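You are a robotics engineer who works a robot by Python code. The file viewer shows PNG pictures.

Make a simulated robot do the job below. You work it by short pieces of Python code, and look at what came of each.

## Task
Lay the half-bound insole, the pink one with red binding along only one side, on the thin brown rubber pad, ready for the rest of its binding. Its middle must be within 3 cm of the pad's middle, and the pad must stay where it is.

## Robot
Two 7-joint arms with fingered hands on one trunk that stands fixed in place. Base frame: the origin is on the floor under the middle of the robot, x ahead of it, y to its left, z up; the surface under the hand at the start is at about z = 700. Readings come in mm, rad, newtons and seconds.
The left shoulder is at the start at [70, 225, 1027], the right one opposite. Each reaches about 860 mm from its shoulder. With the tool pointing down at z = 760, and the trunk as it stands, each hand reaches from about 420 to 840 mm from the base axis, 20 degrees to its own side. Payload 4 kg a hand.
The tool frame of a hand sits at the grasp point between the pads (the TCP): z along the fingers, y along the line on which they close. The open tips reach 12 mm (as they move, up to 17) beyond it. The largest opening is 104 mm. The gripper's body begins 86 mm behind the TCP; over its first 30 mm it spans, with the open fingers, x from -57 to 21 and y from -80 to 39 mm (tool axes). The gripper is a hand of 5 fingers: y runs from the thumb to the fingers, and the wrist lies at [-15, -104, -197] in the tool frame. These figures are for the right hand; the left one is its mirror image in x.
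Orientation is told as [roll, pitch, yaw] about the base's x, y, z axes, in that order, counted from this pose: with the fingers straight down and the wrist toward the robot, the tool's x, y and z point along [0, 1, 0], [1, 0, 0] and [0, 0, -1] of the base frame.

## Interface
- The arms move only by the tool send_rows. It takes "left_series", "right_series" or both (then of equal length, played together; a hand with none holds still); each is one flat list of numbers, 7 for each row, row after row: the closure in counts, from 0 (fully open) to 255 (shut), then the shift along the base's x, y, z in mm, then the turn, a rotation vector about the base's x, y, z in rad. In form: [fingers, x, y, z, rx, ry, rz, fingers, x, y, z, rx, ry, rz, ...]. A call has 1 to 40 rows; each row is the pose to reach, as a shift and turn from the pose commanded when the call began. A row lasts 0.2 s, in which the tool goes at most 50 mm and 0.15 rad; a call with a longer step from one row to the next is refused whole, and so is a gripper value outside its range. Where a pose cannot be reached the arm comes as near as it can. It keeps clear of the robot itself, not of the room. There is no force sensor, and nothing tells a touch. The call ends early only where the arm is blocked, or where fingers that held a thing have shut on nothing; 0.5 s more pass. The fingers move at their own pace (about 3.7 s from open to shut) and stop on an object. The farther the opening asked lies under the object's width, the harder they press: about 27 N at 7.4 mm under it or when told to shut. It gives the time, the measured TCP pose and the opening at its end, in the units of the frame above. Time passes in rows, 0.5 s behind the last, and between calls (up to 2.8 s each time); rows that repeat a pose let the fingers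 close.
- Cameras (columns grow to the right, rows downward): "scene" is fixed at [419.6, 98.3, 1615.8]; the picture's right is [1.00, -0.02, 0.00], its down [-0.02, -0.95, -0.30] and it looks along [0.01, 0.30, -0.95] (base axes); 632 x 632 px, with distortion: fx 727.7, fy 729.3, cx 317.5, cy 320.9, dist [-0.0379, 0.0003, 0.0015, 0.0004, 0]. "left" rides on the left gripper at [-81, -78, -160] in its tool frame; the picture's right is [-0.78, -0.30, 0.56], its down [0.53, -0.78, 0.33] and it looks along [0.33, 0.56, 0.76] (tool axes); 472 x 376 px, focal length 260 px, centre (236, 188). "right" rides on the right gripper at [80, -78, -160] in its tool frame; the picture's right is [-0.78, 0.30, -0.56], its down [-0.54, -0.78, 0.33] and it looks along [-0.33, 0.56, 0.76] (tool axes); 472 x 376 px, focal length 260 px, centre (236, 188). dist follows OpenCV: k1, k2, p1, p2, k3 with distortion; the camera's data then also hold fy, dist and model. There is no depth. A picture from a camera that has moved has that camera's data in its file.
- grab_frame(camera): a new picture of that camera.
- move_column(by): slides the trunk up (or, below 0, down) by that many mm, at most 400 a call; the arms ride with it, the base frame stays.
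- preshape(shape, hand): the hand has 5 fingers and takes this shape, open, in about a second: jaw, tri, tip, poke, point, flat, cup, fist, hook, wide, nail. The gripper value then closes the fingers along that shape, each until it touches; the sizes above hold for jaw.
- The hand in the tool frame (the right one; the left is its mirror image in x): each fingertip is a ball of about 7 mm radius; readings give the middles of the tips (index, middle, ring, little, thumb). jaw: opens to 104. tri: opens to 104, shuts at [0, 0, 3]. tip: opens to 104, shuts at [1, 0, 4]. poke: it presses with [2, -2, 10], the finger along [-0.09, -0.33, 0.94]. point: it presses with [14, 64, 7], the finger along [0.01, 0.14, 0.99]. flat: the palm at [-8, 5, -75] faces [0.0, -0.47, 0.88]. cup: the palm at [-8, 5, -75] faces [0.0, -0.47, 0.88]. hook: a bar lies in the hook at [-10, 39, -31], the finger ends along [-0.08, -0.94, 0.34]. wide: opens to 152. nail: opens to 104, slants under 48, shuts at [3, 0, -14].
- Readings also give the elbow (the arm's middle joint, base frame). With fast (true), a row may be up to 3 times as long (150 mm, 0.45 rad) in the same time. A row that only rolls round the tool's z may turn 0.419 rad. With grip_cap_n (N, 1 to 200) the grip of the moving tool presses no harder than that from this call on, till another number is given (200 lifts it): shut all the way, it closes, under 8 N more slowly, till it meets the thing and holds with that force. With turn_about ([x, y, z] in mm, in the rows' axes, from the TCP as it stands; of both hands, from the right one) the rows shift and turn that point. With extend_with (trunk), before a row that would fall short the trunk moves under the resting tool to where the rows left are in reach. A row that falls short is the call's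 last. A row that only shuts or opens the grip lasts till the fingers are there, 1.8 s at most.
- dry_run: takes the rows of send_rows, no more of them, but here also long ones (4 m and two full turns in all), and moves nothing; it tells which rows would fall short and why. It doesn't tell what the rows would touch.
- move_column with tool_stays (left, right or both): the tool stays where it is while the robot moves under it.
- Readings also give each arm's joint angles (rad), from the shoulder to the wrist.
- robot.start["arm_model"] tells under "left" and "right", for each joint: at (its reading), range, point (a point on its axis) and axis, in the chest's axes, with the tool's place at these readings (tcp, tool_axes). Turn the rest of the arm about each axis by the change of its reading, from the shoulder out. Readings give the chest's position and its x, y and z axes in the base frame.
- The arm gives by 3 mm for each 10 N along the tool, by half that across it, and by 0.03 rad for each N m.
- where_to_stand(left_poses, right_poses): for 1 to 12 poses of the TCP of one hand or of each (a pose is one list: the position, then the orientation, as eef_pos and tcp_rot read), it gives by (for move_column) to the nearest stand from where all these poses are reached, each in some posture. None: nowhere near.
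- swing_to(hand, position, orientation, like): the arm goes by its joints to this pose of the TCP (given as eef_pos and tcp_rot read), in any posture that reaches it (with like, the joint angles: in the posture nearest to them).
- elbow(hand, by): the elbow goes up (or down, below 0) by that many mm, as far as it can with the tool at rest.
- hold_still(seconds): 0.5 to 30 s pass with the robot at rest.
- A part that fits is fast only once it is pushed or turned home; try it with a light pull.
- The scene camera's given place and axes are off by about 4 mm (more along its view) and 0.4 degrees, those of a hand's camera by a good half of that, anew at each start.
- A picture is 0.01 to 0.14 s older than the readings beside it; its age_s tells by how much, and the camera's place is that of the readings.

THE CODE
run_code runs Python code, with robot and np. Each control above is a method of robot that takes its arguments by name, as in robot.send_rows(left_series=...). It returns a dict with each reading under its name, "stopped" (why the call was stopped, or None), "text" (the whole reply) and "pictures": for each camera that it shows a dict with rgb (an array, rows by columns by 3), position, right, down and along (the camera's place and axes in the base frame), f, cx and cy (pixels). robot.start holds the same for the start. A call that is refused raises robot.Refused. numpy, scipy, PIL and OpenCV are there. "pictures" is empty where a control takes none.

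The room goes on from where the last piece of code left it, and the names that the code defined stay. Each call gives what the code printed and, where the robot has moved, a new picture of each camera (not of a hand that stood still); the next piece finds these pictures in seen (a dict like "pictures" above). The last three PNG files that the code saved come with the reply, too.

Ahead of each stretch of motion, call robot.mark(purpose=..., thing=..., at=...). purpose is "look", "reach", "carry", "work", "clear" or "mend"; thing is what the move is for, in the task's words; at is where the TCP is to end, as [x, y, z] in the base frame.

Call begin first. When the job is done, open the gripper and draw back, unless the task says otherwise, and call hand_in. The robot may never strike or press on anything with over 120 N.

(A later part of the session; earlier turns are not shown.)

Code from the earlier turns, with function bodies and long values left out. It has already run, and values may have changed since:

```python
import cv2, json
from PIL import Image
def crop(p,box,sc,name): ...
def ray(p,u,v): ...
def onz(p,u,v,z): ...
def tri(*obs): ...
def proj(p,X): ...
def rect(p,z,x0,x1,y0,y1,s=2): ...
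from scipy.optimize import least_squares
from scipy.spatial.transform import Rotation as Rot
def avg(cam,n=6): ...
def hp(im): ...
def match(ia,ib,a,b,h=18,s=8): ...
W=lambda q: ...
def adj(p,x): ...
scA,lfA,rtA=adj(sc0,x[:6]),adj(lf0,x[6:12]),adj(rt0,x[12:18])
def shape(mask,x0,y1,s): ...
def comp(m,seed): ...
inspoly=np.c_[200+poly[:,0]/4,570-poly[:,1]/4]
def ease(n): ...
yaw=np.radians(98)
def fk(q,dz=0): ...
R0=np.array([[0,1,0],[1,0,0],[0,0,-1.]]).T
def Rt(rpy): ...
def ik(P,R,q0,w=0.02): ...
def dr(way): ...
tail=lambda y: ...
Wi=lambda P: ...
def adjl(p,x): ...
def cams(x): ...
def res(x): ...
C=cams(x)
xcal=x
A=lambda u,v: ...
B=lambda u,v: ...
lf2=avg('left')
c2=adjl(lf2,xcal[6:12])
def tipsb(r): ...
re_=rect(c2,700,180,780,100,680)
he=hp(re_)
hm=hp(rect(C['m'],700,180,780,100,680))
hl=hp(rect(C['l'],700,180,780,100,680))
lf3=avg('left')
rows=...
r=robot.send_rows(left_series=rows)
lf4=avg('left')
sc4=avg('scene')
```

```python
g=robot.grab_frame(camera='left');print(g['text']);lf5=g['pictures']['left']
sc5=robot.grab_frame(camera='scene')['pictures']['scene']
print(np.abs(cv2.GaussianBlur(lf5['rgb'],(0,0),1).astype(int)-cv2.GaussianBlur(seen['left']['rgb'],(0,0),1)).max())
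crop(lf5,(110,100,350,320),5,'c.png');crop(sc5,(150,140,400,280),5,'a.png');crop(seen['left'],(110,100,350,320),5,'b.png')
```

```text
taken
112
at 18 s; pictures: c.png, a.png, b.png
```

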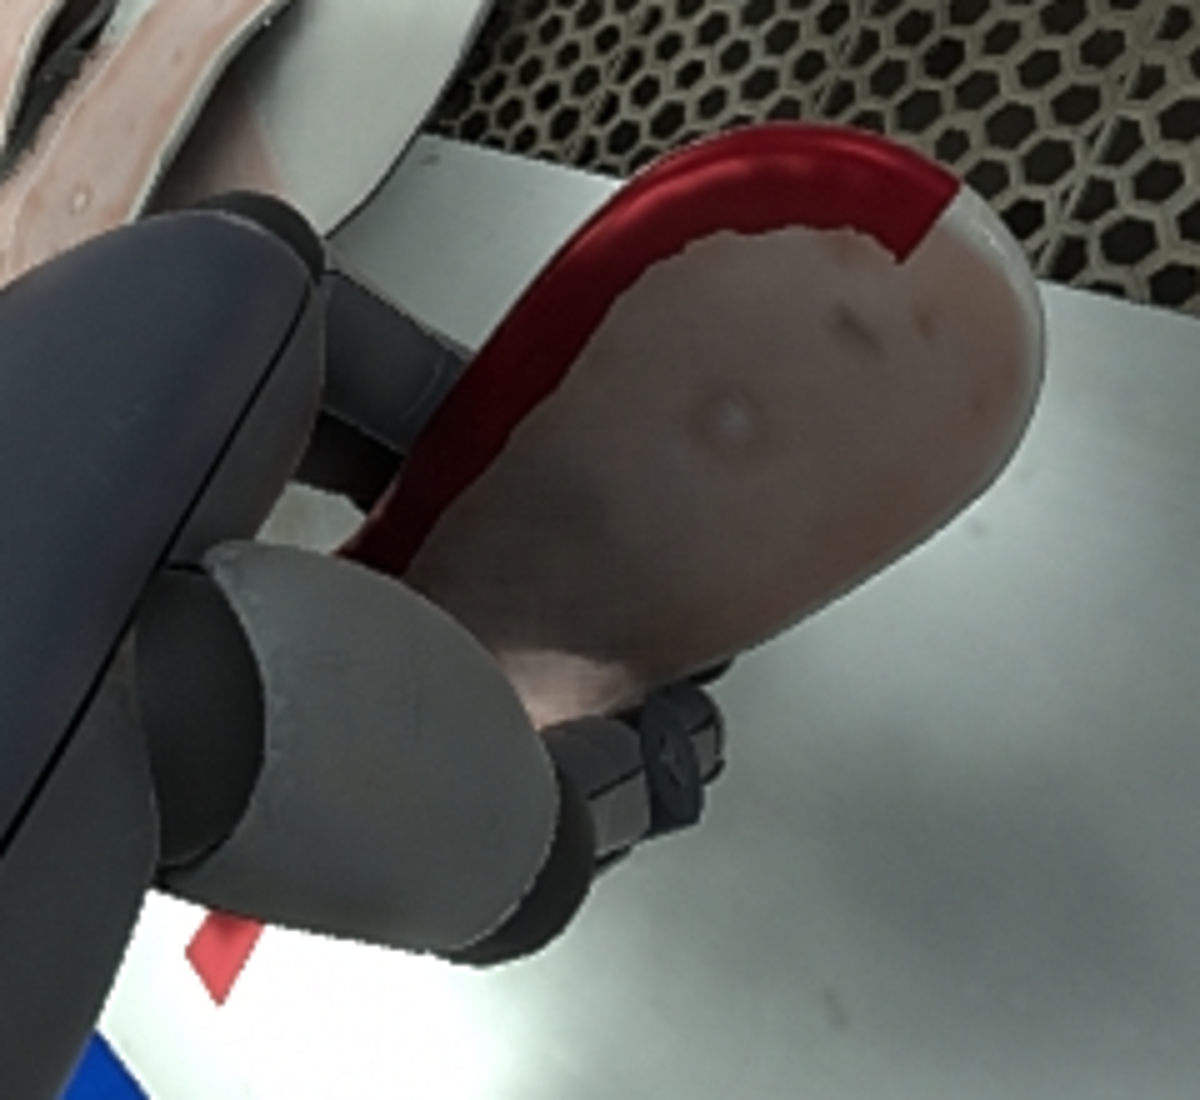

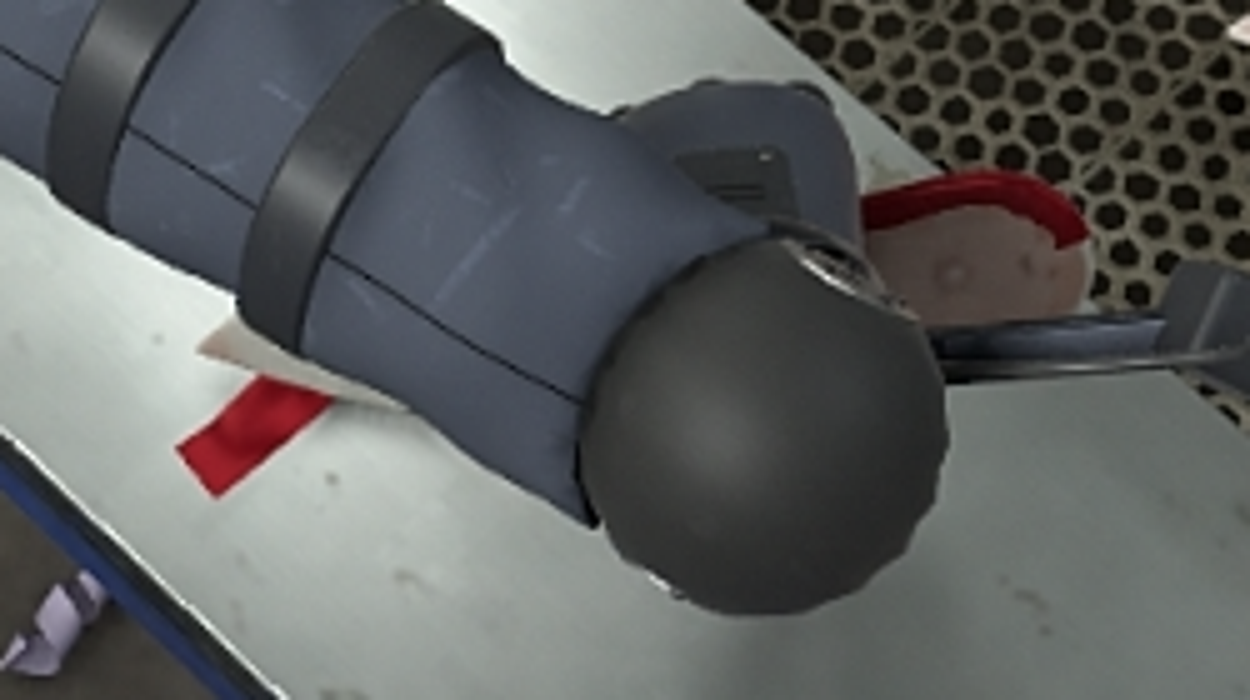

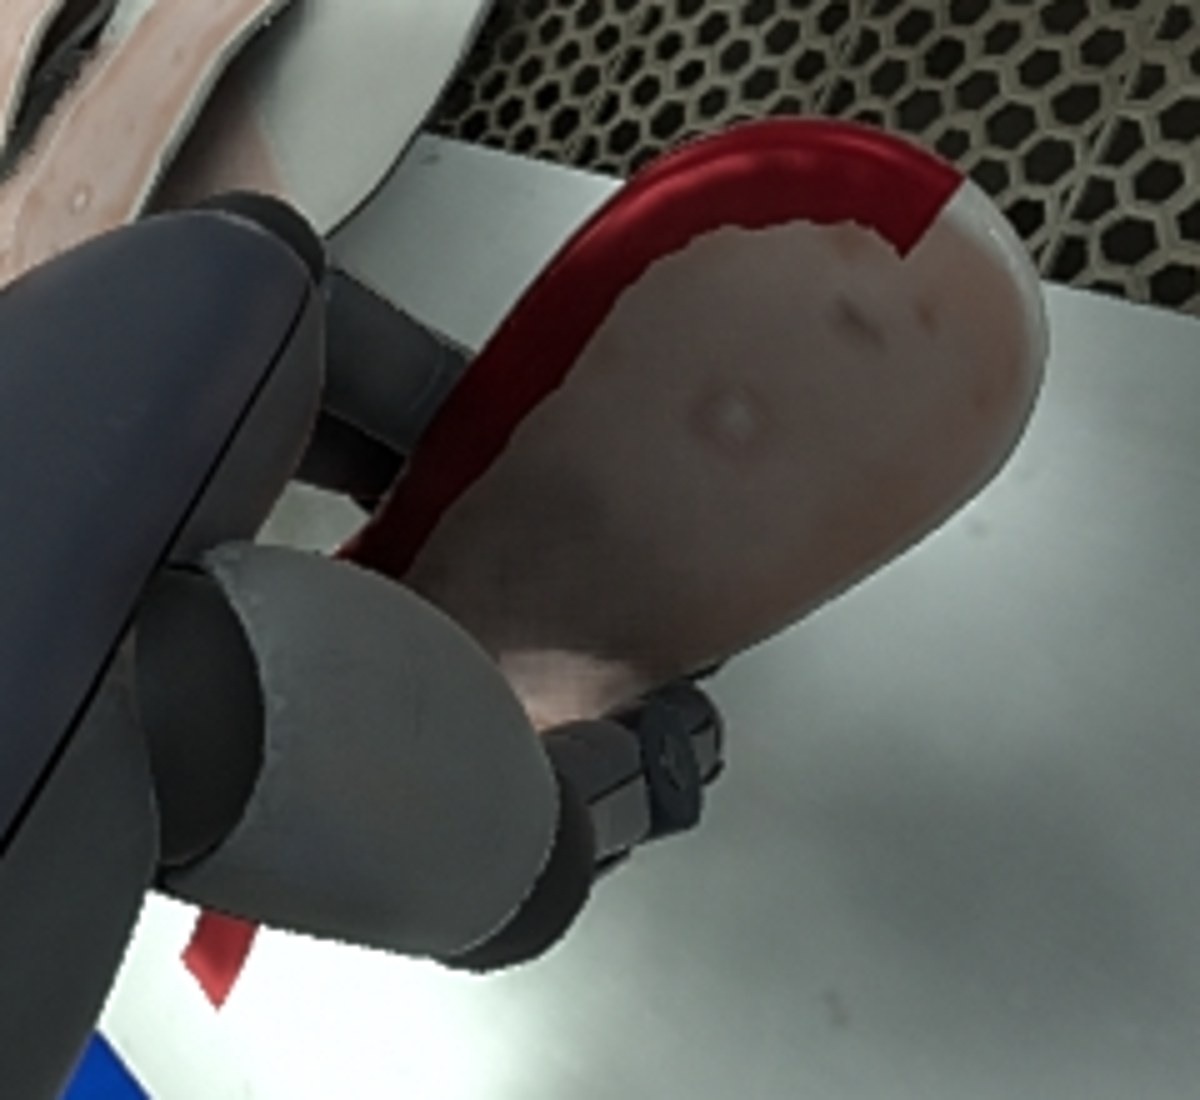

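```python
def px(p,x0,y0,s):return lambda u,v:(p,x0+(u+.5)/s-.5,y0+(v+.5)/s-.5)
D=px(C['m'],200,130,5);E=px(c2,180,140,5)
mod={}
for n,obs in {'rivet':[A(997,303),B(222,162),D(680,440),E(674,294)],'dot':[A(1066,301),B(207,124),D(789,393),E(800,233)],'dot2':[D(835,400),E(857,238),A(1090,311),B(210,103)],'inner':[D(834,361),E(853,194),A(1094,295)],'outer':[A(1115,290),B(190,108),D(868,337),E(897,163)],'tip':[A(176,415),B(647,845)],'lf':[A(562,512),B(548,402)],'lb':[A(529,305),B(373,530)],'smudge':[A(742,404),B(378,290),D(358,735),E(297,652)]}.items():
    mod[n],e=tri(*obs);print(n,mod[n],e)
# rim of the insole in its first pose, with the height profile along it
zp=lambda x:np.interp(x,[245,300,335,350,375,397,420,445,466,485,499],[710,704,702.5,703.5,709,714.3,716,714.5,711,707,704])
rim=[]
for q in inspoly:
    uv=proj(scA,[*q,705])[0];rim.append(onz(C['s'],*uv,zp(q[0])-1))
rim=np.array(rim);mid0=np.array([374,495,708.]);piv=np.array([407,501.5,714.])
def fit(obs,x0=None):
    def T(x,P):return Rot.from_rotvec(x[3:]).apply(P-piv)+x[:3]
    def f(x):return np.concatenate([proj(o[0],T(x,mod[n]))[0]-o[1:] for n,o in obs])
    o=least_squares(f,np.r_[408,500,780,0,-.3,0] if x0 is None else x0)
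    print('res',o.fun.round(1),'sd',np.sqrt(np.diag(np.linalg.inv(o.jac.T@o.jac))).round(3));return o.x,(lambda P:T(o.x,P))
c5=adjl(lf5,xcal[6:12]);s5=adj(sc5,xcal[:6]);F=px(c5,110,100,5);Gs=px(s5,150,140,5)
xf,Tf=fit([('rivet',F(731,421)),('dot',F(855,325)),('dot2',F(922,320)),('inner',F(902,265)),('outer',F(961,186)),('rivet',Gs(952,274)),('dot',Gs(1027,263)),('inner',Gs(1057,252)),('outer',Gs(1087,237)),('tip',Gs(196,351))])
print(xf.round(3),Rot.from_rotvec(xf[3:]).as_euler('xyz',degrees=True));print({n:Tf(P).round(1).tolist() for n,P in mod.items()},Tf(mid0));print(Tf(rim).round())
def over(p,P,box,s,name):
    im=np.array(Image.fromarray(p['rgb']).crop(box).resize(((box[2]-box[0])*s,(box[3]-box[1])*s),Image.BICUBIC))
    uv=((proj(p,P)-box[:2]+.5)*s-.5).astype(np.int32);cv2.polylines(im,[uv],True,(0,255,0),1);Image.fromarray(im).save(name)
over(c5,Tf(rim),(110,100,350,320),4,'c.png');over(s5,Tf(rim),(150,140,400,280),4,'a.png')
```

```text
rivet [467.  511.4 710.7] [0.3, 0.1, 0.6, 0.7]
dot [485.3 512.6 708.4] [0.4, 0.9, 0.5, 1.3]
dot2 [491.3 508.5 709.4] [0.3, 1.1, 0.7, 1.2]
inner [493.3 514.  710.5] [0.7, 1.1, 0.8]
outer [499.5 518.6 702.2] [0.2, 1.2, 0.6, 1.6]
tip [245.9 481.8 711.3] [0.4, 0.4]
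lf [348.9 455.4 702.7] [0.5, 0.5]
lb [339.7 515.9 703.6] [0.1, 0.1]
smudge [398.  482.4 712.4] [0.4, 0.7, 0.2, 1.2]
res [-0.7 -3.1  0.3 -1.1 -0.   2.9  0.   3.3  0.5 -1.3  0.6 -2.   0.2 -1.
 -0.2  0.7  0.6 -1.7 -0.2  1.2] sd [0.459 1.019 1.584 0.06  0.011 0.014]
[396.567 509.292 777.778   0.716  -0.386  -0.077] [ 43.56367639 -18.56518264 -12.14668752]
{'rivet': [452.8, 506.9, 801.1], 'dot': [470.5, 505.5, 806.1], 'dot2': [476.0, 500.6, 806.0], 'inner': [477.1, 503.7, 811.0], 'outer': [485.6, 511.1, 810.3], 'tip': [249.5, 528.2, 711.8], 'lf': [349.8, 493.2, 721.4], 'lb': [337.2, 540.1, 758.6], 'smudge': [390.0, 497.7, 761.3]} [368.61073664 514.7204224  758.90382615]
[[251. 530. 711.]
 [276. 541. 730.]
 [301. 550. 748.]
 [320. 548. 754.]
 [337. 545. 760.]
 [356. 541. 771.]
 [369. 536. 778.]
 [382. 529. 784.]
 [401. 525. 795.]
 [424. 525. 807.]
 [448. 526. 816.]
 [465. 526. 820.]
 [479. 520. 818.]
 [486. 510. 810.]
 [485. 498. 800.]
 [473. 490. 790.]
 [451. 488. 782.]
 [427. 489. 775.]
 [410. 490. 769.]
 [393. 492. 759.]
 [376. 491. 743.]
 [356. 491. 724.]
 [333. 495. 713.]
 [312. 502. 709.]
 [280. 515. 708.]]
at 18 s; pictures: c.png, a.png
```

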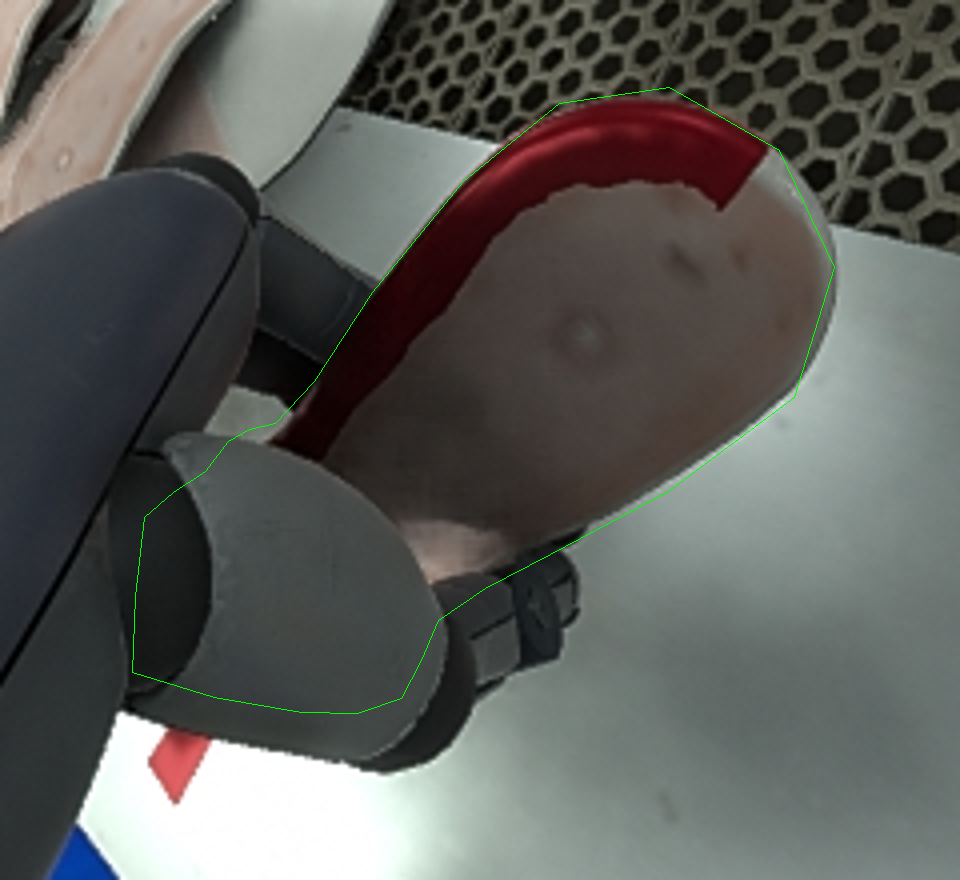

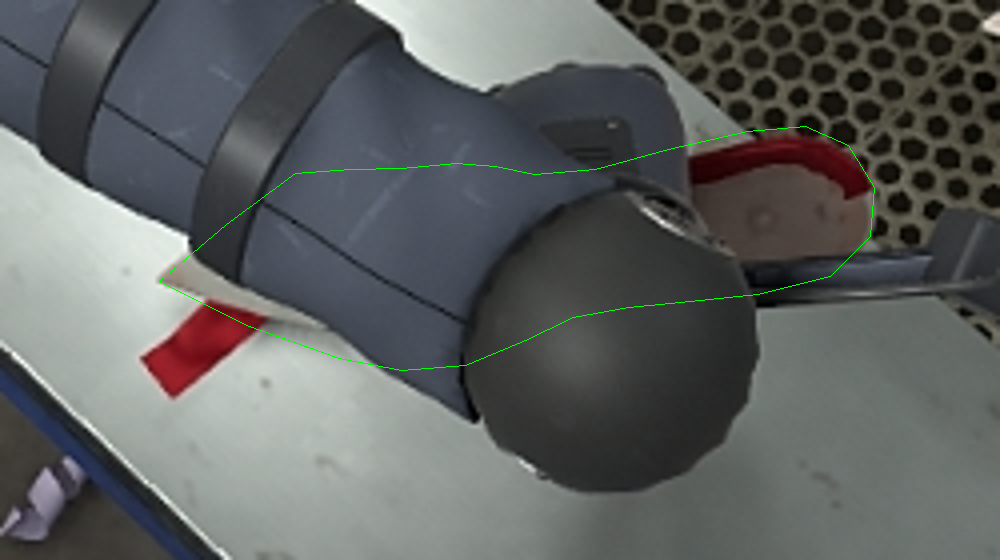

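```python
print(robot.dry_run(left_series=[255,0,0,0,0,0,0])['text'])
lf6=robot.grab_frame(camera='left')['pictures']['left'];sc6=robot.grab_frame(camera='scene')['pictures']['scene']
from scipy.interpolate import splprep,splev
tck,_=splprep(np.vstack([rim,rim[:1]]).T,s=0,k=3);rimd=np.array(splev(np.linspace(0,1,1500),tck)).T
def fit2(obs,edges,x0):
    def T(x,P):return Rot.from_rotvec(x[3:]).apply(P-piv)+x[:3]
    def f(x):
        r=[(proj(o[0],T(x,mod[n]))[0]-o[1:])/w for n,o,w in obs]
        for o,w in edges:
            uv=proj(o[0],T(x,rimd));d=uv-np.array(o[1:]);i=min(np.argmin((d**2).sum(1)),len(uv)-2);t=uv[i+1]-uv[i];t/=np.linalg.norm(t)
            r.append([(d[i,0]*t[1]-d[i,1]*t[0])/w])
        return np.concatenate(r)
    o=least_squares(f,x0,x_scale=[1,1,1,.01,.01,.01])
    print('res',o.fun.round(1),'sd',np.sqrt(np.diag(np.linalg.inv(o.jac.T@o.jac))).round(3));return o.x,(lambda P:T(o.x,P))
xf,Tf=fit2([('rivet',F(731,421),2),('dot',F(855,325),2),('dot2',F(922,320),3),('inner',F(902,265),3),('outer',F(961,186),3),('rivet',Gs(952,274),1),('dot',Gs(1027,263),1),('inner',Gs(1057,252),1),('outer',Gs(1087,237),1),('tip',Gs(196,351),.7)],
 [(Gs(300,385),.5),(Gs(405,409),.5),(Gs(232,320),.5),(Gs(870,198),.7),(Gs(990,169),.7),(F(385,505),1.5),(F(470,362),1.5),(F(620,187),1.5),(F(800,124),1.5),(F(1044,350),1.5),(F(900,560),1.5),(F(740,655),1.5)],xf)
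print(xf.round(3),Rot.from_rotvec(xf[3:]).as_euler('xyz',degrees=True));print({n:Tf(P).round(1).tolist() for n,P in mod.items()},Tf(mid0),Tf(rimd)[:,2].min())
over(adjl(lf6,xcal[6:12]),Tf(rimd),(110,100,350,320),4,'c.png');over(adj(sc6,xcal[:6]),Tf(rimd),(150,140,400,280),4,'a.png')
```

```text
every row is in reach
left fingertips at the last pose, as now bent (base frame): [[416.0, 505.0, 751.0], [399.0, 503.0, 752.0], [384.0, 492.0, 820.0], [372.0, 489.0, 825.0], [409.0, 492.0, 752.0]]
res [-0.2 -0.5  0.2  0.1  0.5  1.1  0.4  1.9 -0.9 -0.6  0.7 -1.   0.3 -0.4
 -0.   1.8  0.1 -2.  -0.5 -0.1 -1.   1.1 -0.6  0.8 -0.7  0.9 -0.2 -0.4
 -0.4  0.3 -0.6 -0.4] sd [0.346 0.775 1.152 0.025 0.007 0.008]
[397.008 508.188 777.461   1.029  -0.364  -0.015] [ 61.19034308 -16.81039575 -10.92483198]
{'rivet': [452.8, 505.2, 801.6], 'dot': [470.6, 504.4, 806.8], 'dot2': [476.5, 500.4, 805.6], 'inner': [477.2, 502.0, 811.3], 'outer': [484.8, 510.2, 813.1], 'tip': [249.5, 529.4, 713.1], 'lf': [353.1, 504.1, 716.8], 'lb': [334.6, 536.6, 765.3], 'smudge': [392.0, 501.2, 758.1]} [368.83209499 515.79094813 759.69697417] 705.1050848880002
at 21 s; pictures: scene, c.png, a.png
```

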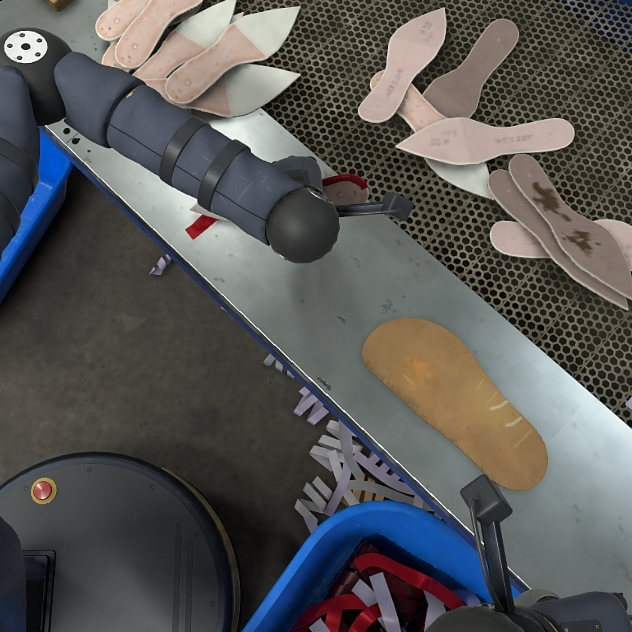

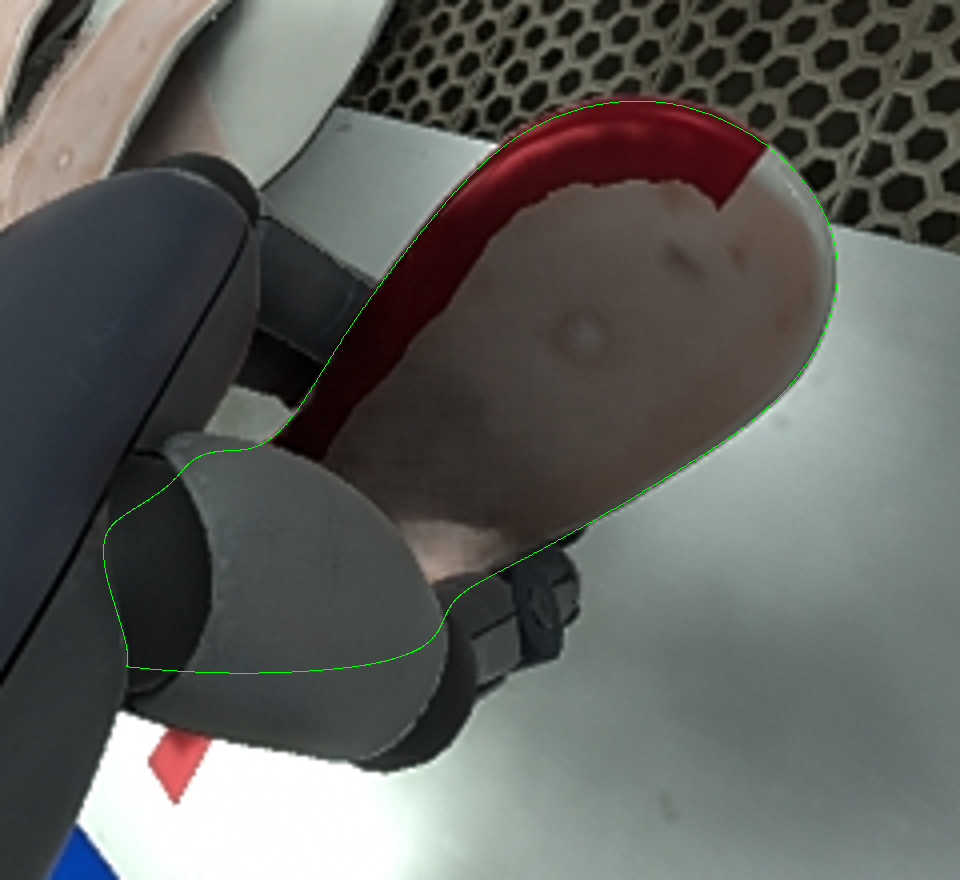

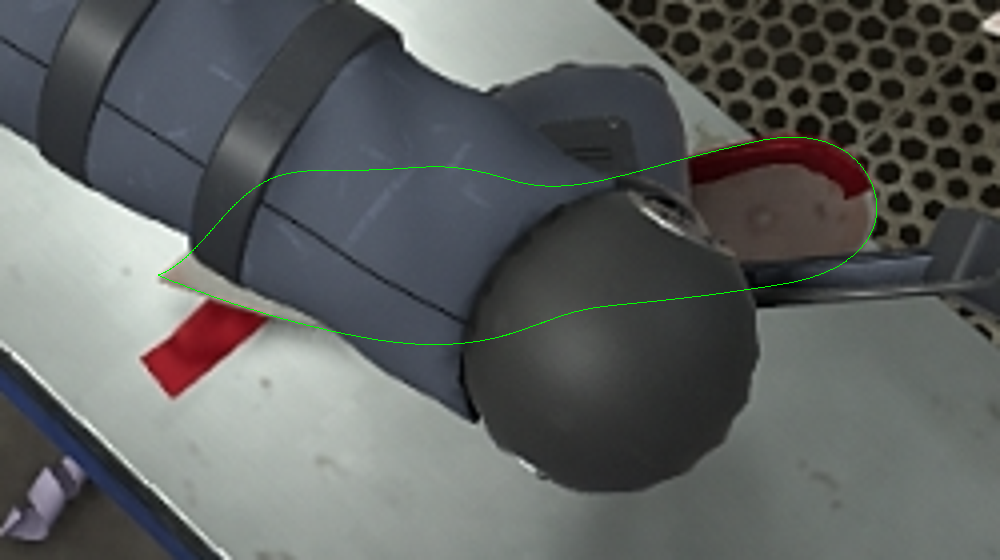

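```python
robot.mark(purpose="mend",thing="half-bound insole",at=[407,517,713.5])
rows=[]
for e in ease(7):rows+=[255,0,0,float(-39.5*e),0,0,0]
n=14
for k,e in enumerate(ease(n)):rows+=[round(255-205*(k+1)/n),float(-1*e),float(17*e),-39.5,0,0,float(-0.14*e)]
r=robot.send_rows(left_series=rows);print(r['text']);st7=r;print(tipsb(r).round(1))
```

```text
time: 26.0
left_eef_pos: [406.8, 516.7, 714.2]
left_tcp_rot: [0.002, 0.001, 1.572]
left_opening: 83.6
left_shape: tri
left_fingertips: [[-9.1, 48.7, 4.5], [9.1, 49.0, 3.8], [24.7, -6.7, -54.4], [36.9, -8.8, -62.1], [0.3, -49.0, 2.9]]
left_joint angles: [0.909, 1.428, -1.222, 1.958, 0.824, -1.677, 2.152]
left_elbow: [127.9, 547.4, 995.2]
right_eef_pos: [617.2, 36.5, 935.5]
right_tcp_rot: [0.0, 0.0, -0.001]
right_opening: 103.6
right_shape: jaw
right_fingertips: [[5.7, 57.9, 3.3], [-11.0, 58.4, 4.1], [-28.8, 58.8, -0.3], [-42.6, 56.6, -18.7], [-0.6, -58.9, 1.8]]
right_joint angles: [1.878, 0.171, -1.67, 1.389, -1.878, 1.363, -1.874]
right_elbow: [384.1, -261.8, 1123.9]
left joints allow a turn about the tool's z of: [1.396, -1.047]
trunk travel left (down, up): [-522.0, 418.0]
chest position: [-0.5, 0.9, 1026.0]
chest axes: [[1.0, 0.0, -0.0002], [0.0, 1.0, -0.0002], [0.0002, 0.0002, 1.0]]
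[[415.8 565.4 709.6]
 [397.6 565.7 710.4]
 [382.2 510.  768.7]
 [370.  507.9 776.4]
 [406.6 467.7 711.3]]
at 26 s; pictures: scene, left
```

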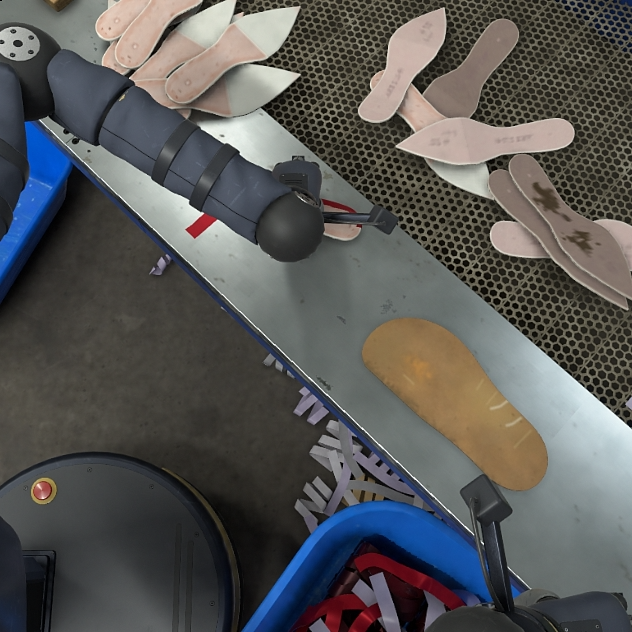

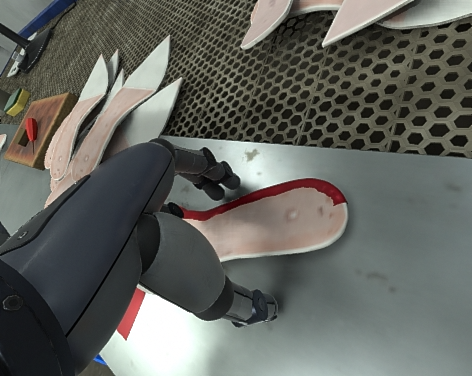

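```python
lf7=avg('left',4);sc7=avg('scene',3);c7=adjl(lf7,xcal[6:12]);s7=adj(sc7,xcal[:6])
crop(lf7,(170,140,370,330),5,'c.png');crop(sc7,(150,140,400,280),5,'b.png')
Image.fromarray(rect(c7,715,320,500,460,580,5)).save('a.png')
hf=hp(rect(c7,700,180,780,100,680))
for P in [(437,584),(474,456),(437,561)]:
    a=Wi(P);b,r1=match(hm,hf,a,a,h=13);print(P,((b-a)/2).round(1),round(r1,2))
```

```text
(437, 584) [-0.  -1.3] 0.99
(474, 456) [ 0.6 -0.7] 0.98
(437, 561) [-0.1 -1.3] 0.67
at 26 s; pictures: c.png, b.png, a.png
```

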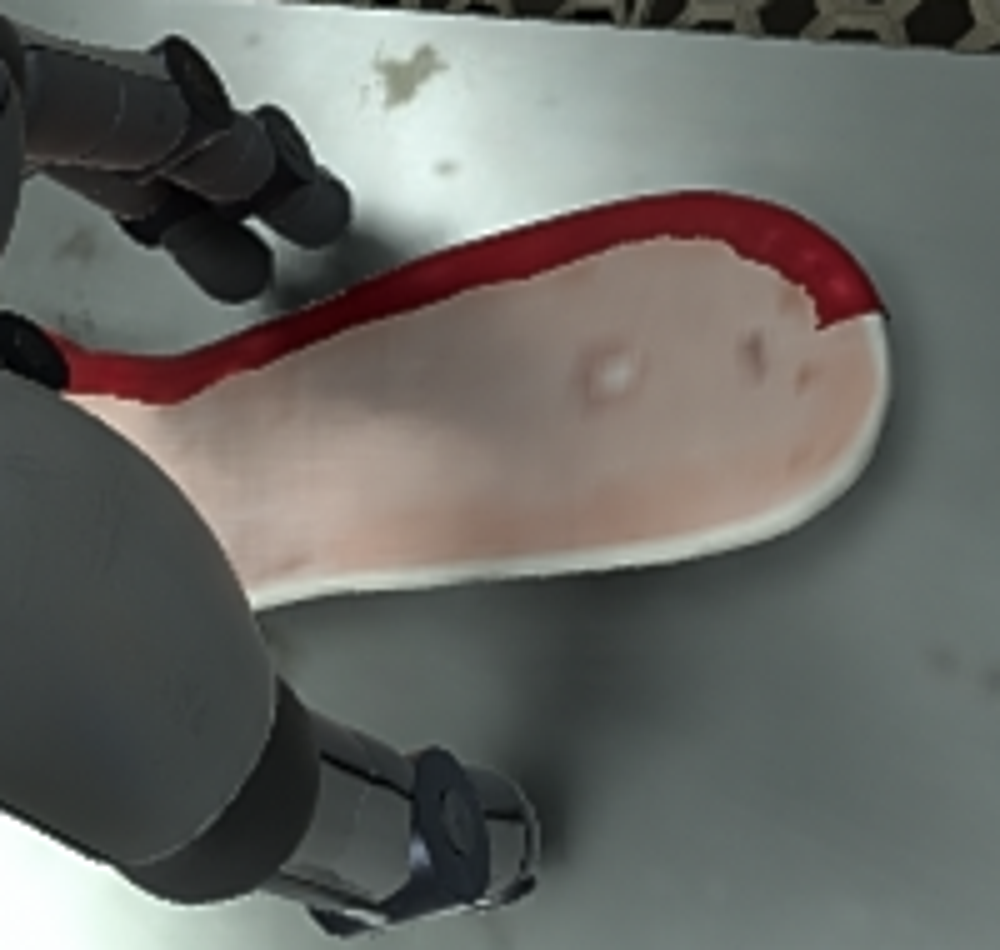

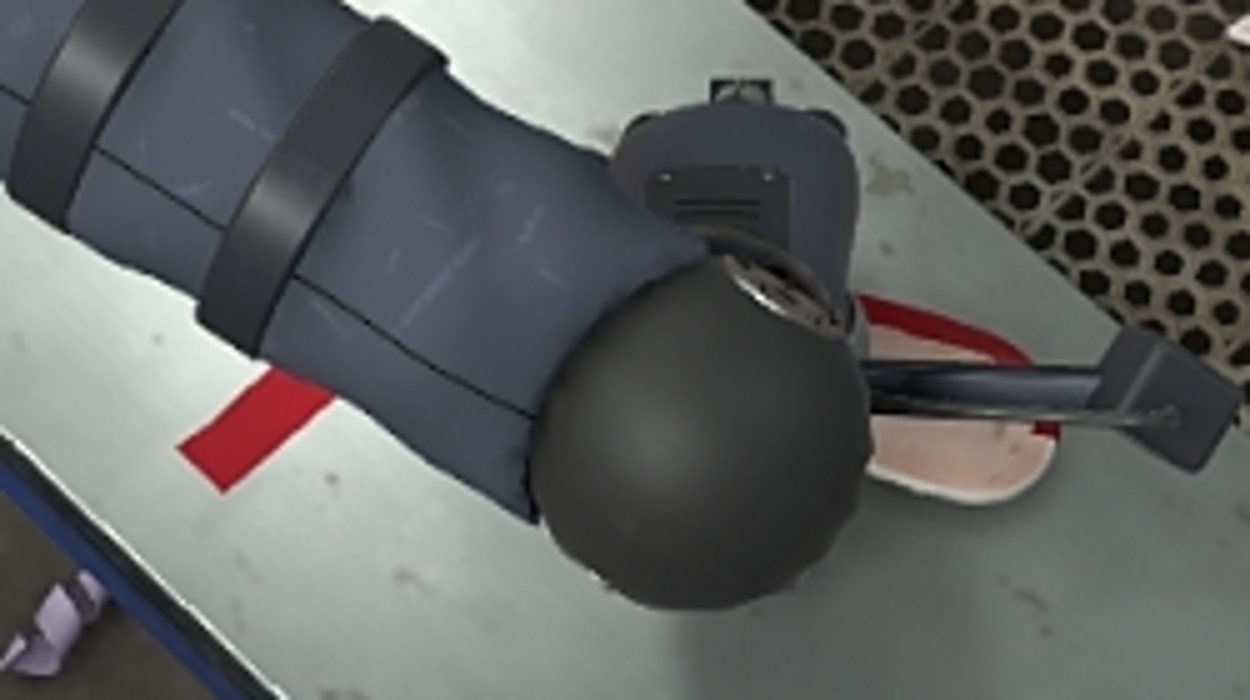

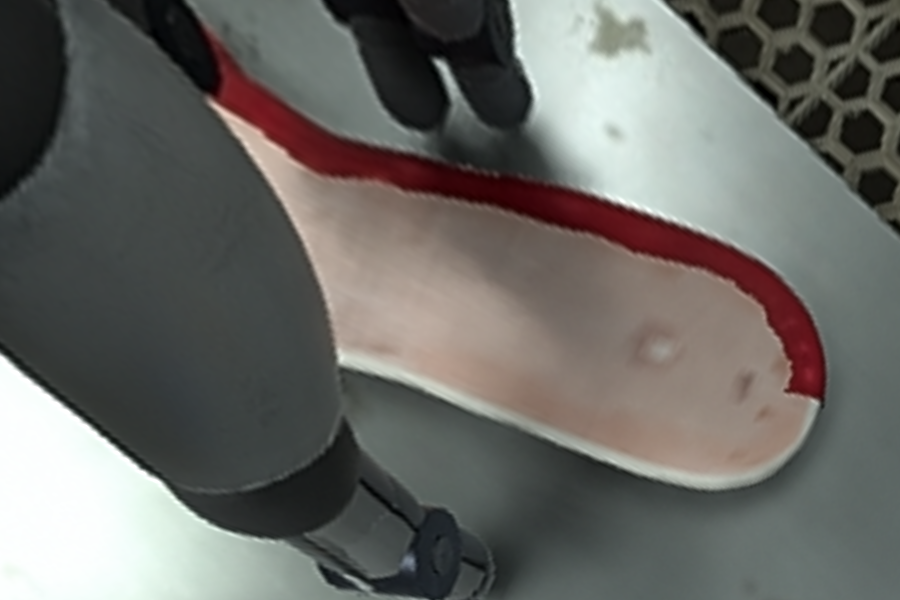

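```python
def patch(p,X,h=5,sl=0):
    g=np.arange(-h,h+.1,.5);U,V=np.meshgrid(g,g*.6);P=np.c_[X[0]+U.ravel(),X[1]+V.ravel(),X[2]+sl*U.ravel()]
    uv=proj(p,P).astype(np.float32);a=cv2.remap(p['rgb'][...,1].astype(np.float32),uv[:,0].reshape(U.shape),uv[:,1].reshape(U.shape),cv2.INTER_CUBIC)
    a=cv2.GaussianBlur(a,(0,0),1.2).ravel();Bm=np.c_[np.ones(a.size),U.ravel(),V.ravel()];a=a-Bm@np.linalg.lstsq(Bm,a,rcond=None)[0];return a/np.linalg.norm(a)
for X in [(398,483),(420,487),(392,512),(396,504),(416,509),(412,517),(428,521),(467,511),(485,512),(386,550),(437,584),(474,456)]:
    zs=np.arange(696,722,.25);s=[patch(C['l'],(*X,z))@patch(C['m'],(*X,z)) for z in zs];print(X,zs[np.argmax(s)],round(max(s),2))
H=px(c7,170,140,5)
def fitp(obs,edges,x0):
    T=lambda x,P:Rot.from_rotvec([0,0,x[2]]).apply(P-piv)+np.r_[x[:2],piv[2]]
    def f(x):
        r=[(proj(o[0],T(x,mod[n]))[0]-o[1:])/2 for n,o in obs]
        for o in edges:
            uv=proj(o[0],T(x,rimd));d=uv-np.array(o[1:]);i=min(np.argmin((d**2).sum(1)),len(uv)-2);t=uv[i+1]-uv[i];t/=np.linalg.norm(t);r.append([(d[i,0]*t[1]-d[i,1]*t[0])])
        return np.concatenate(r)
    o=least_squares(f,x0,x_scale=[1,1,.01]);print(o.fun.round(1));return o.x,(lambda P:T(o.x,P))
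xp,Tp=fitp([('rivet',H(615,374)),('dot',H(753,355)),('dot2',H(805,378)),('inner',H(817,330))],[H(185,354),H(330,298),H(500,234),H(690,190),H(889,380),H(260,610),H(420,590),H(620,570),H(800,530)],[396,528,-.45])
print(xp,np.degrees(xp[2]));over(c7,Tp(rimd),(110,140,370,350),4,'c.png')
```

```text
(398, 483) 714.0 0.99
(420, 487) 715.75 0.99
(392, 512) 714.0 0.95
(396, 504) 714.0 0.98
(416, 509) 715.75 0.99
(412, 517) 715.5 0.95
(428, 521) 714.5 0.93
(467, 511) 710.25 0.96
(485, 512) 707.25 0.98
(386, 550) 699.5 0.97
(437, 584) 699.5 0.95
(474, 456) 699.5 0.92
[ 0.  -0.1  0.2  0.1 -0.3  0.2 -0.3  0.4  0.2 -0.2 -0.1 -0.7  0.8  0.2
 -0.3  0.2 -1.3]
[392.61796243 529.29865087  -0.44720942] -25.623212202321003
at 26 s; pictures: c.png
```

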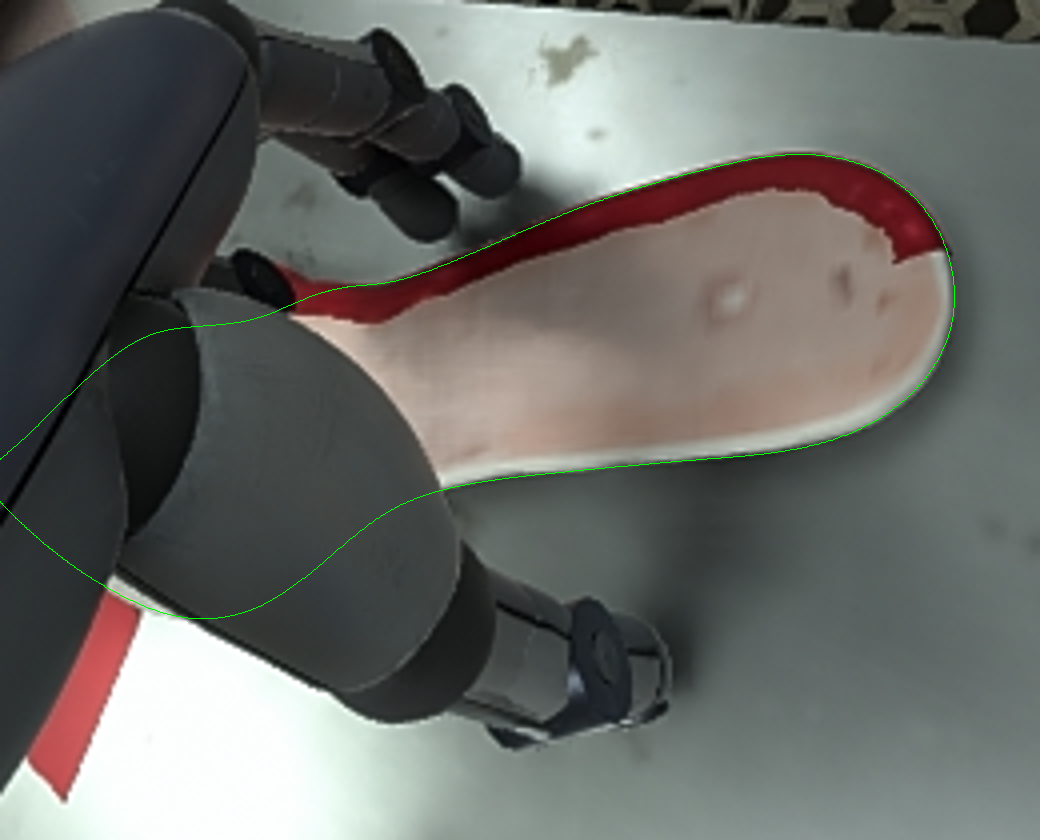

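```python
robot.mark(purpose="mend",thing="half-bound insole",at=[392.8,528.7,716.5])
cmdP=np.array([407.3,516.5,714.7]);cmdR=Rot.from_rotvec([0,0,yaw-0.14])
def rowsto(way):
    return [float(v) for c,P,R in way for v in (round(c),*(np.array(P)-cmdP),*(R*cmdR.inv()).as_rotvec())]
def go(way,**k):
    global cmdP,cmdR
    r=robot.send_rows(left_series=rowsto(way),**k);cmdP,cmdR=np.array(way[-1][1],float),way[-1][2]
    print({k:r[k] for k in('stopped','time','left_eef_pos','left_tcp_rot','left_opening','left_fingertips','left_joint angles','left_elbow')});print(tipsb(r).round(1)[[0,1,4]]);return r
def seg(c0,c1,P0,P1,R0_,R1,n):
    d=(R1*R0_.inv()).as_rotvec();return [(c0+(c1-c0)*(k+1)/n,np.array(P0)+(np.array(P1)-P0)*e,Rot.from_rotvec(d*e)*R0_) for k,e in enumerate(ease(n))]
Rg=Rot.from_euler('xyz',[-0.06,0,np.radians(74.4)]);Pg=np.array([392.8,528.7,716.7])
print((Rg.as_matrix()@R0@np.array([[-9,28,4],[9,28,4]]).T).T+Pg)
r=go(seg(50,92,cmdP,Pg,cmdR,Rg,6));st8=r
lf8=robot.grab_frame(camera='left')['pictures']['left'];c8=adjl(lf8,xcal[6:12]);over(c8,Tp(rimd),(170,140,380,330),5,'c.png');print((proj(c8,tipsb(r))[[0,1,4]]-[170,140]+.5)*5)
```

```text
[[409.21363987 553.18812664 713.2468739 ]
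 [391.90791077 558.01997302 712.16752178]]
{'stopped': None, 'time': 27.7, 'left_eef_pos': [392.2, 527.8, 715.9], 'left_tcp_rot': [-0.061, 0.001, 1.304], 'left_opening': 66.6, 'left_fingertips': [[-8.5, 41.1, 3.9], [8.2, 39.3, 3.6], [24.7, -6.7, -54.4], [35.9, -8.4, -60.2], [0.1, -41.3, 3.5]], 'left_joint angles': [0.845, 1.618, -1.257, 2.082, 0.735, -1.367, 2.018], 'left_elbow': [77.0, 553.5, 1028.1]}
[[411.4 565.1 712.5]
 [394.9 567.8 711.8]
 [381.4 487.9 712.4]]
[[322.93439448 252.90742131]
 [248.28400918 314.01701556]
 [456.96600323 775.3958177 ]]
at 28 s; pictures: scene, left, c.png
```

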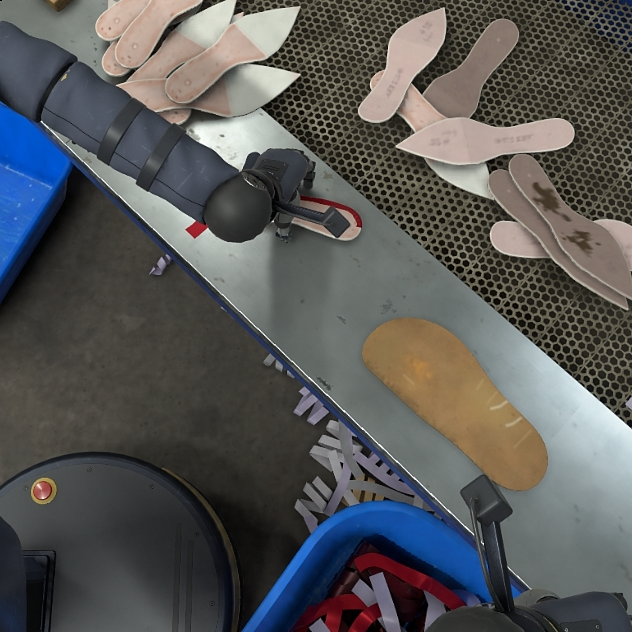

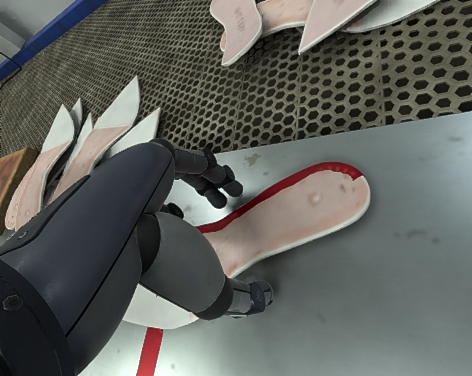

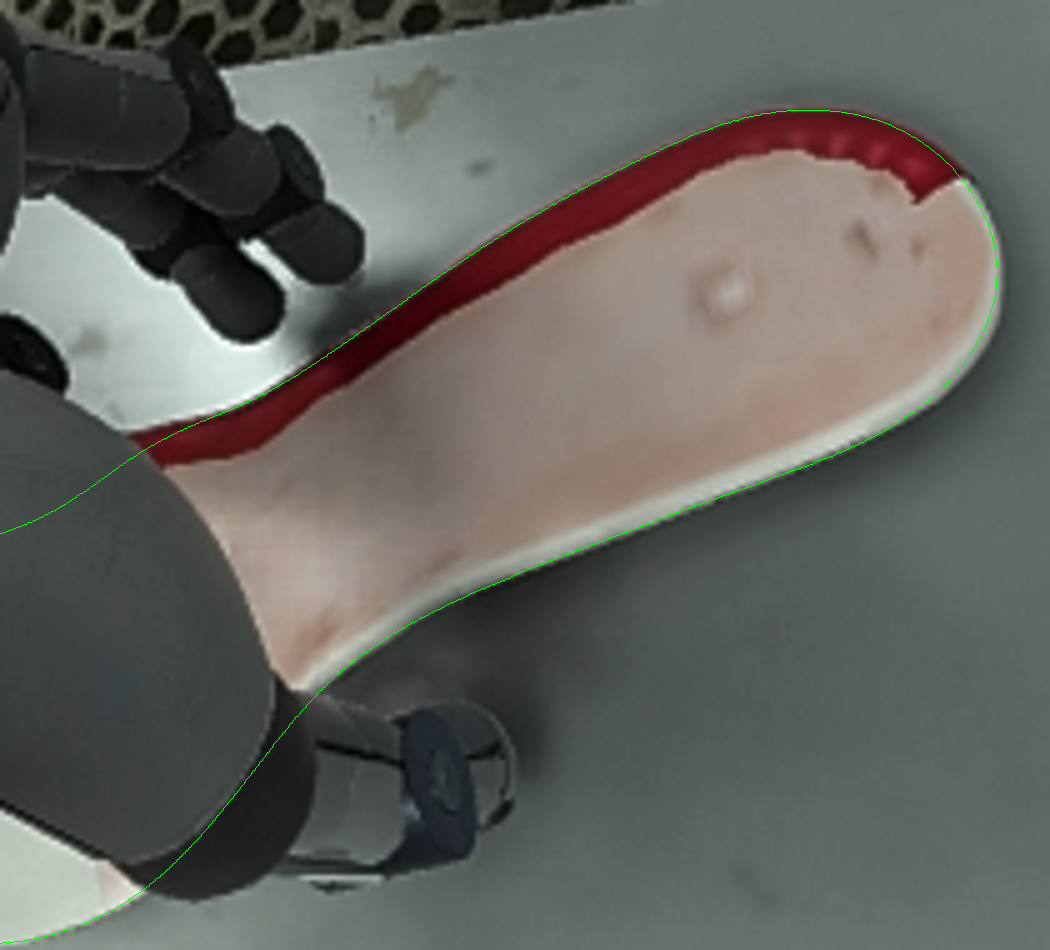

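```python
Pg2=Pg+[0.5,1.2,0.8];Rp=Rot.from_rotvec([0,0,np.radians(-30)])*Rg
t=robot.dry_run(left_series=rowsto([(92,Pg2,Rg),(92,Pg2+[0,0,70],Rg),(92,[620,246.5,790],Rp),(92,[620,246.5,719],Rp),(92,[590,260,840],Rp)]))['text'];print(t)
if t.startswith('every'):
    r=go([(110,Pg2,Rg),(126,Pg2,Rg),(140,Pg2,Rg),(152,Pg2,Rg),(168,Pg2,Rg)],grip_cap_n=10);st9=r
    lf9=robot.grab_frame(camera='left')['pictures']['left'];c9=adjl(lf9,xcal[6:12]);over(c9,Tp(rimd),(170,140,380,330),5,'c.png')
```

```text
every row is in reach
left fingertips at the last pose, as now bent (base frame): [[625.0, 281.0, 837.0], [612.0, 294.0, 835.0], [565.0, 275.0, 893.0], [557.0, 283.0, 899.0], [561.0, 231.0, 837.0]]
{'stopped': None, 'time': 29.6, 'left_eef_pos': [392.4, 529.0, 718.0], 'left_tcp_rot': [-0.061, 0.001, 1.304], 'left_opening': 41.4, 'left_fingertips': [[-9.1, 27.1, 3.0], [7.1, 28.5, 4.1], [25.6, -7.5, -62.8], [36.8, -7.3, -67.8], [-0.6, -28.1, 3.1]], 'left_joint angles': [0.846, 1.618, -1.255, 2.077, 0.738, -1.367, 2.012], 'left_elbow': [77.0, 553.5, 1028.1]}
[[408.5 552.7 715.5]
 [393.3 558.3 713.4]
 [385.8 501.7 715. ]]
at 30 s; pictures: scene, left, c.png
```

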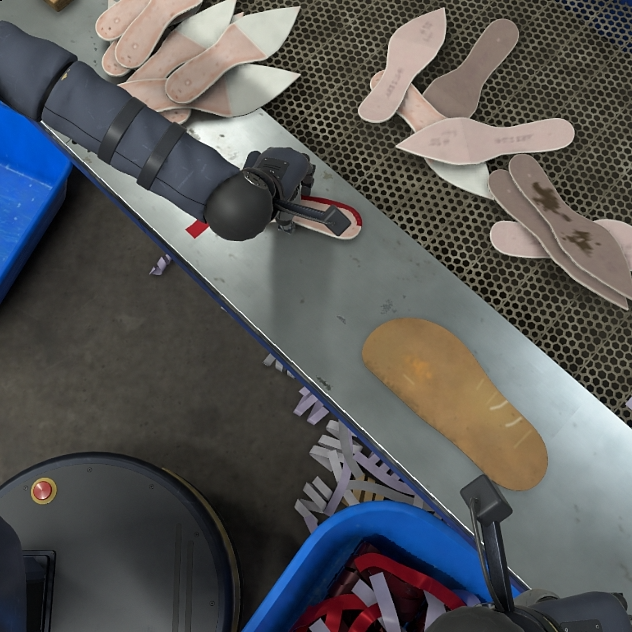

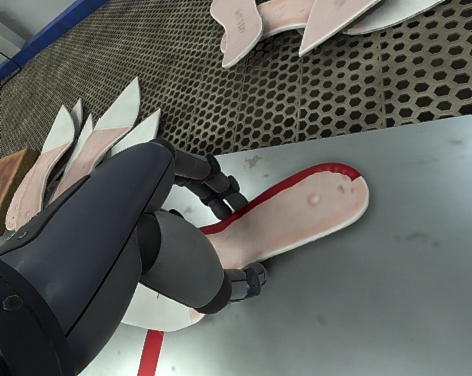

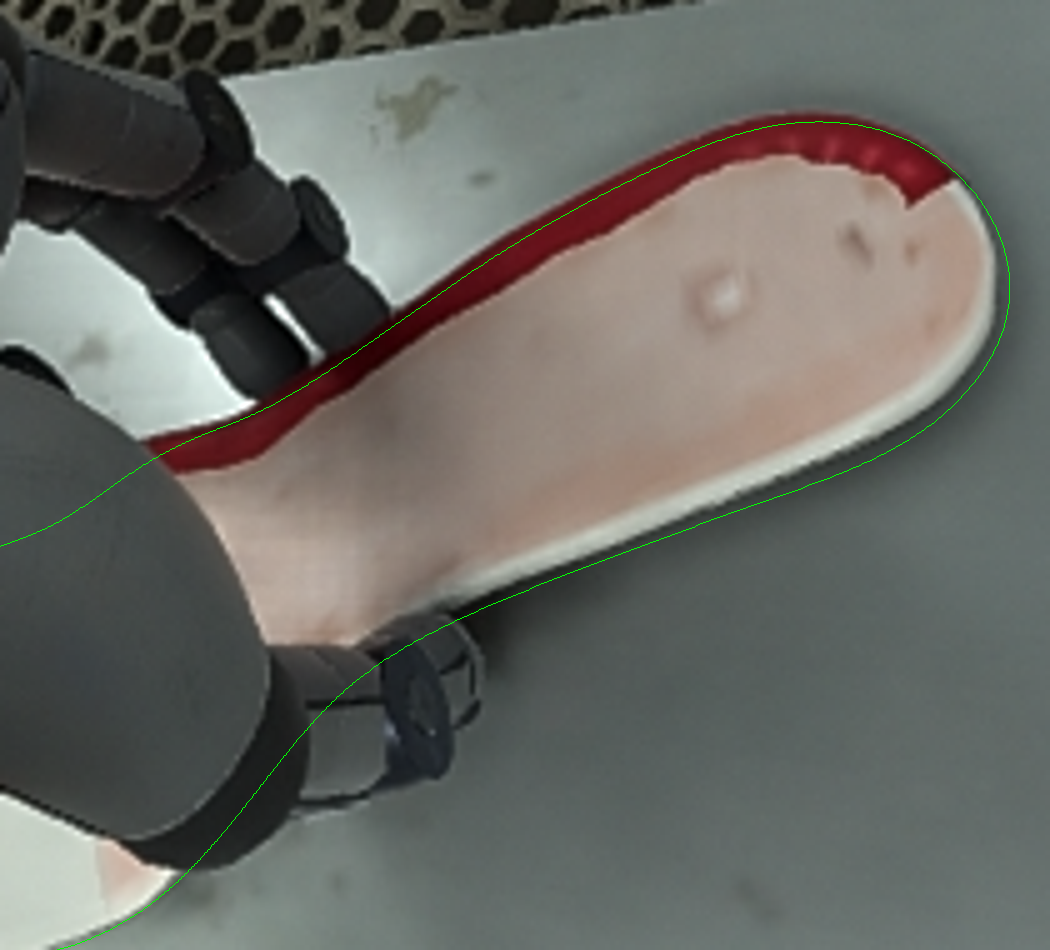

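```python
robot.mark(purpose="carry",thing="half-bound insole",at=[620,246.5,719])
Pl=Pg2+[0,0,45]
r=go(seg(168,168,cmdP,Pl,cmdR,Rg,7));st10=r
lf10=robot.grab_frame(camera='left')['pictures']['left'];c10=adjl(lf10,xcal[6:12]);over(c10,Tp(rimd)+[0,1.5,45],(110,140,380,376),4,'c.png')
```

```text
{'stopped': None, 'time': 31.3, 'left_eef_pos': [392.4, 529.9, 763.0], 'left_tcp_rot': [-0.06, 0.002, 1.305], 'left_opening': 40.5, 'left_fingertips': [[-7.5, 26.2, 2.8], [9.2, 27.5, 3.7], [25.7, -4.0, -64.2], [37.4, -5.2, -71.6], [-1.3, -28.0, 3.0]], 'left_joint angles': [0.901, 1.665, -1.175, 2.115, 0.831, -1.44, 1.932], 'left_elbow': [64.0, 554.7, 1039.0]}
[[406.7 553.2 760.6]
 [391.  558.8 758.7]
 [386.5 502.5 760.1]]
at 32 s; pictures: scene, left, c.png
```

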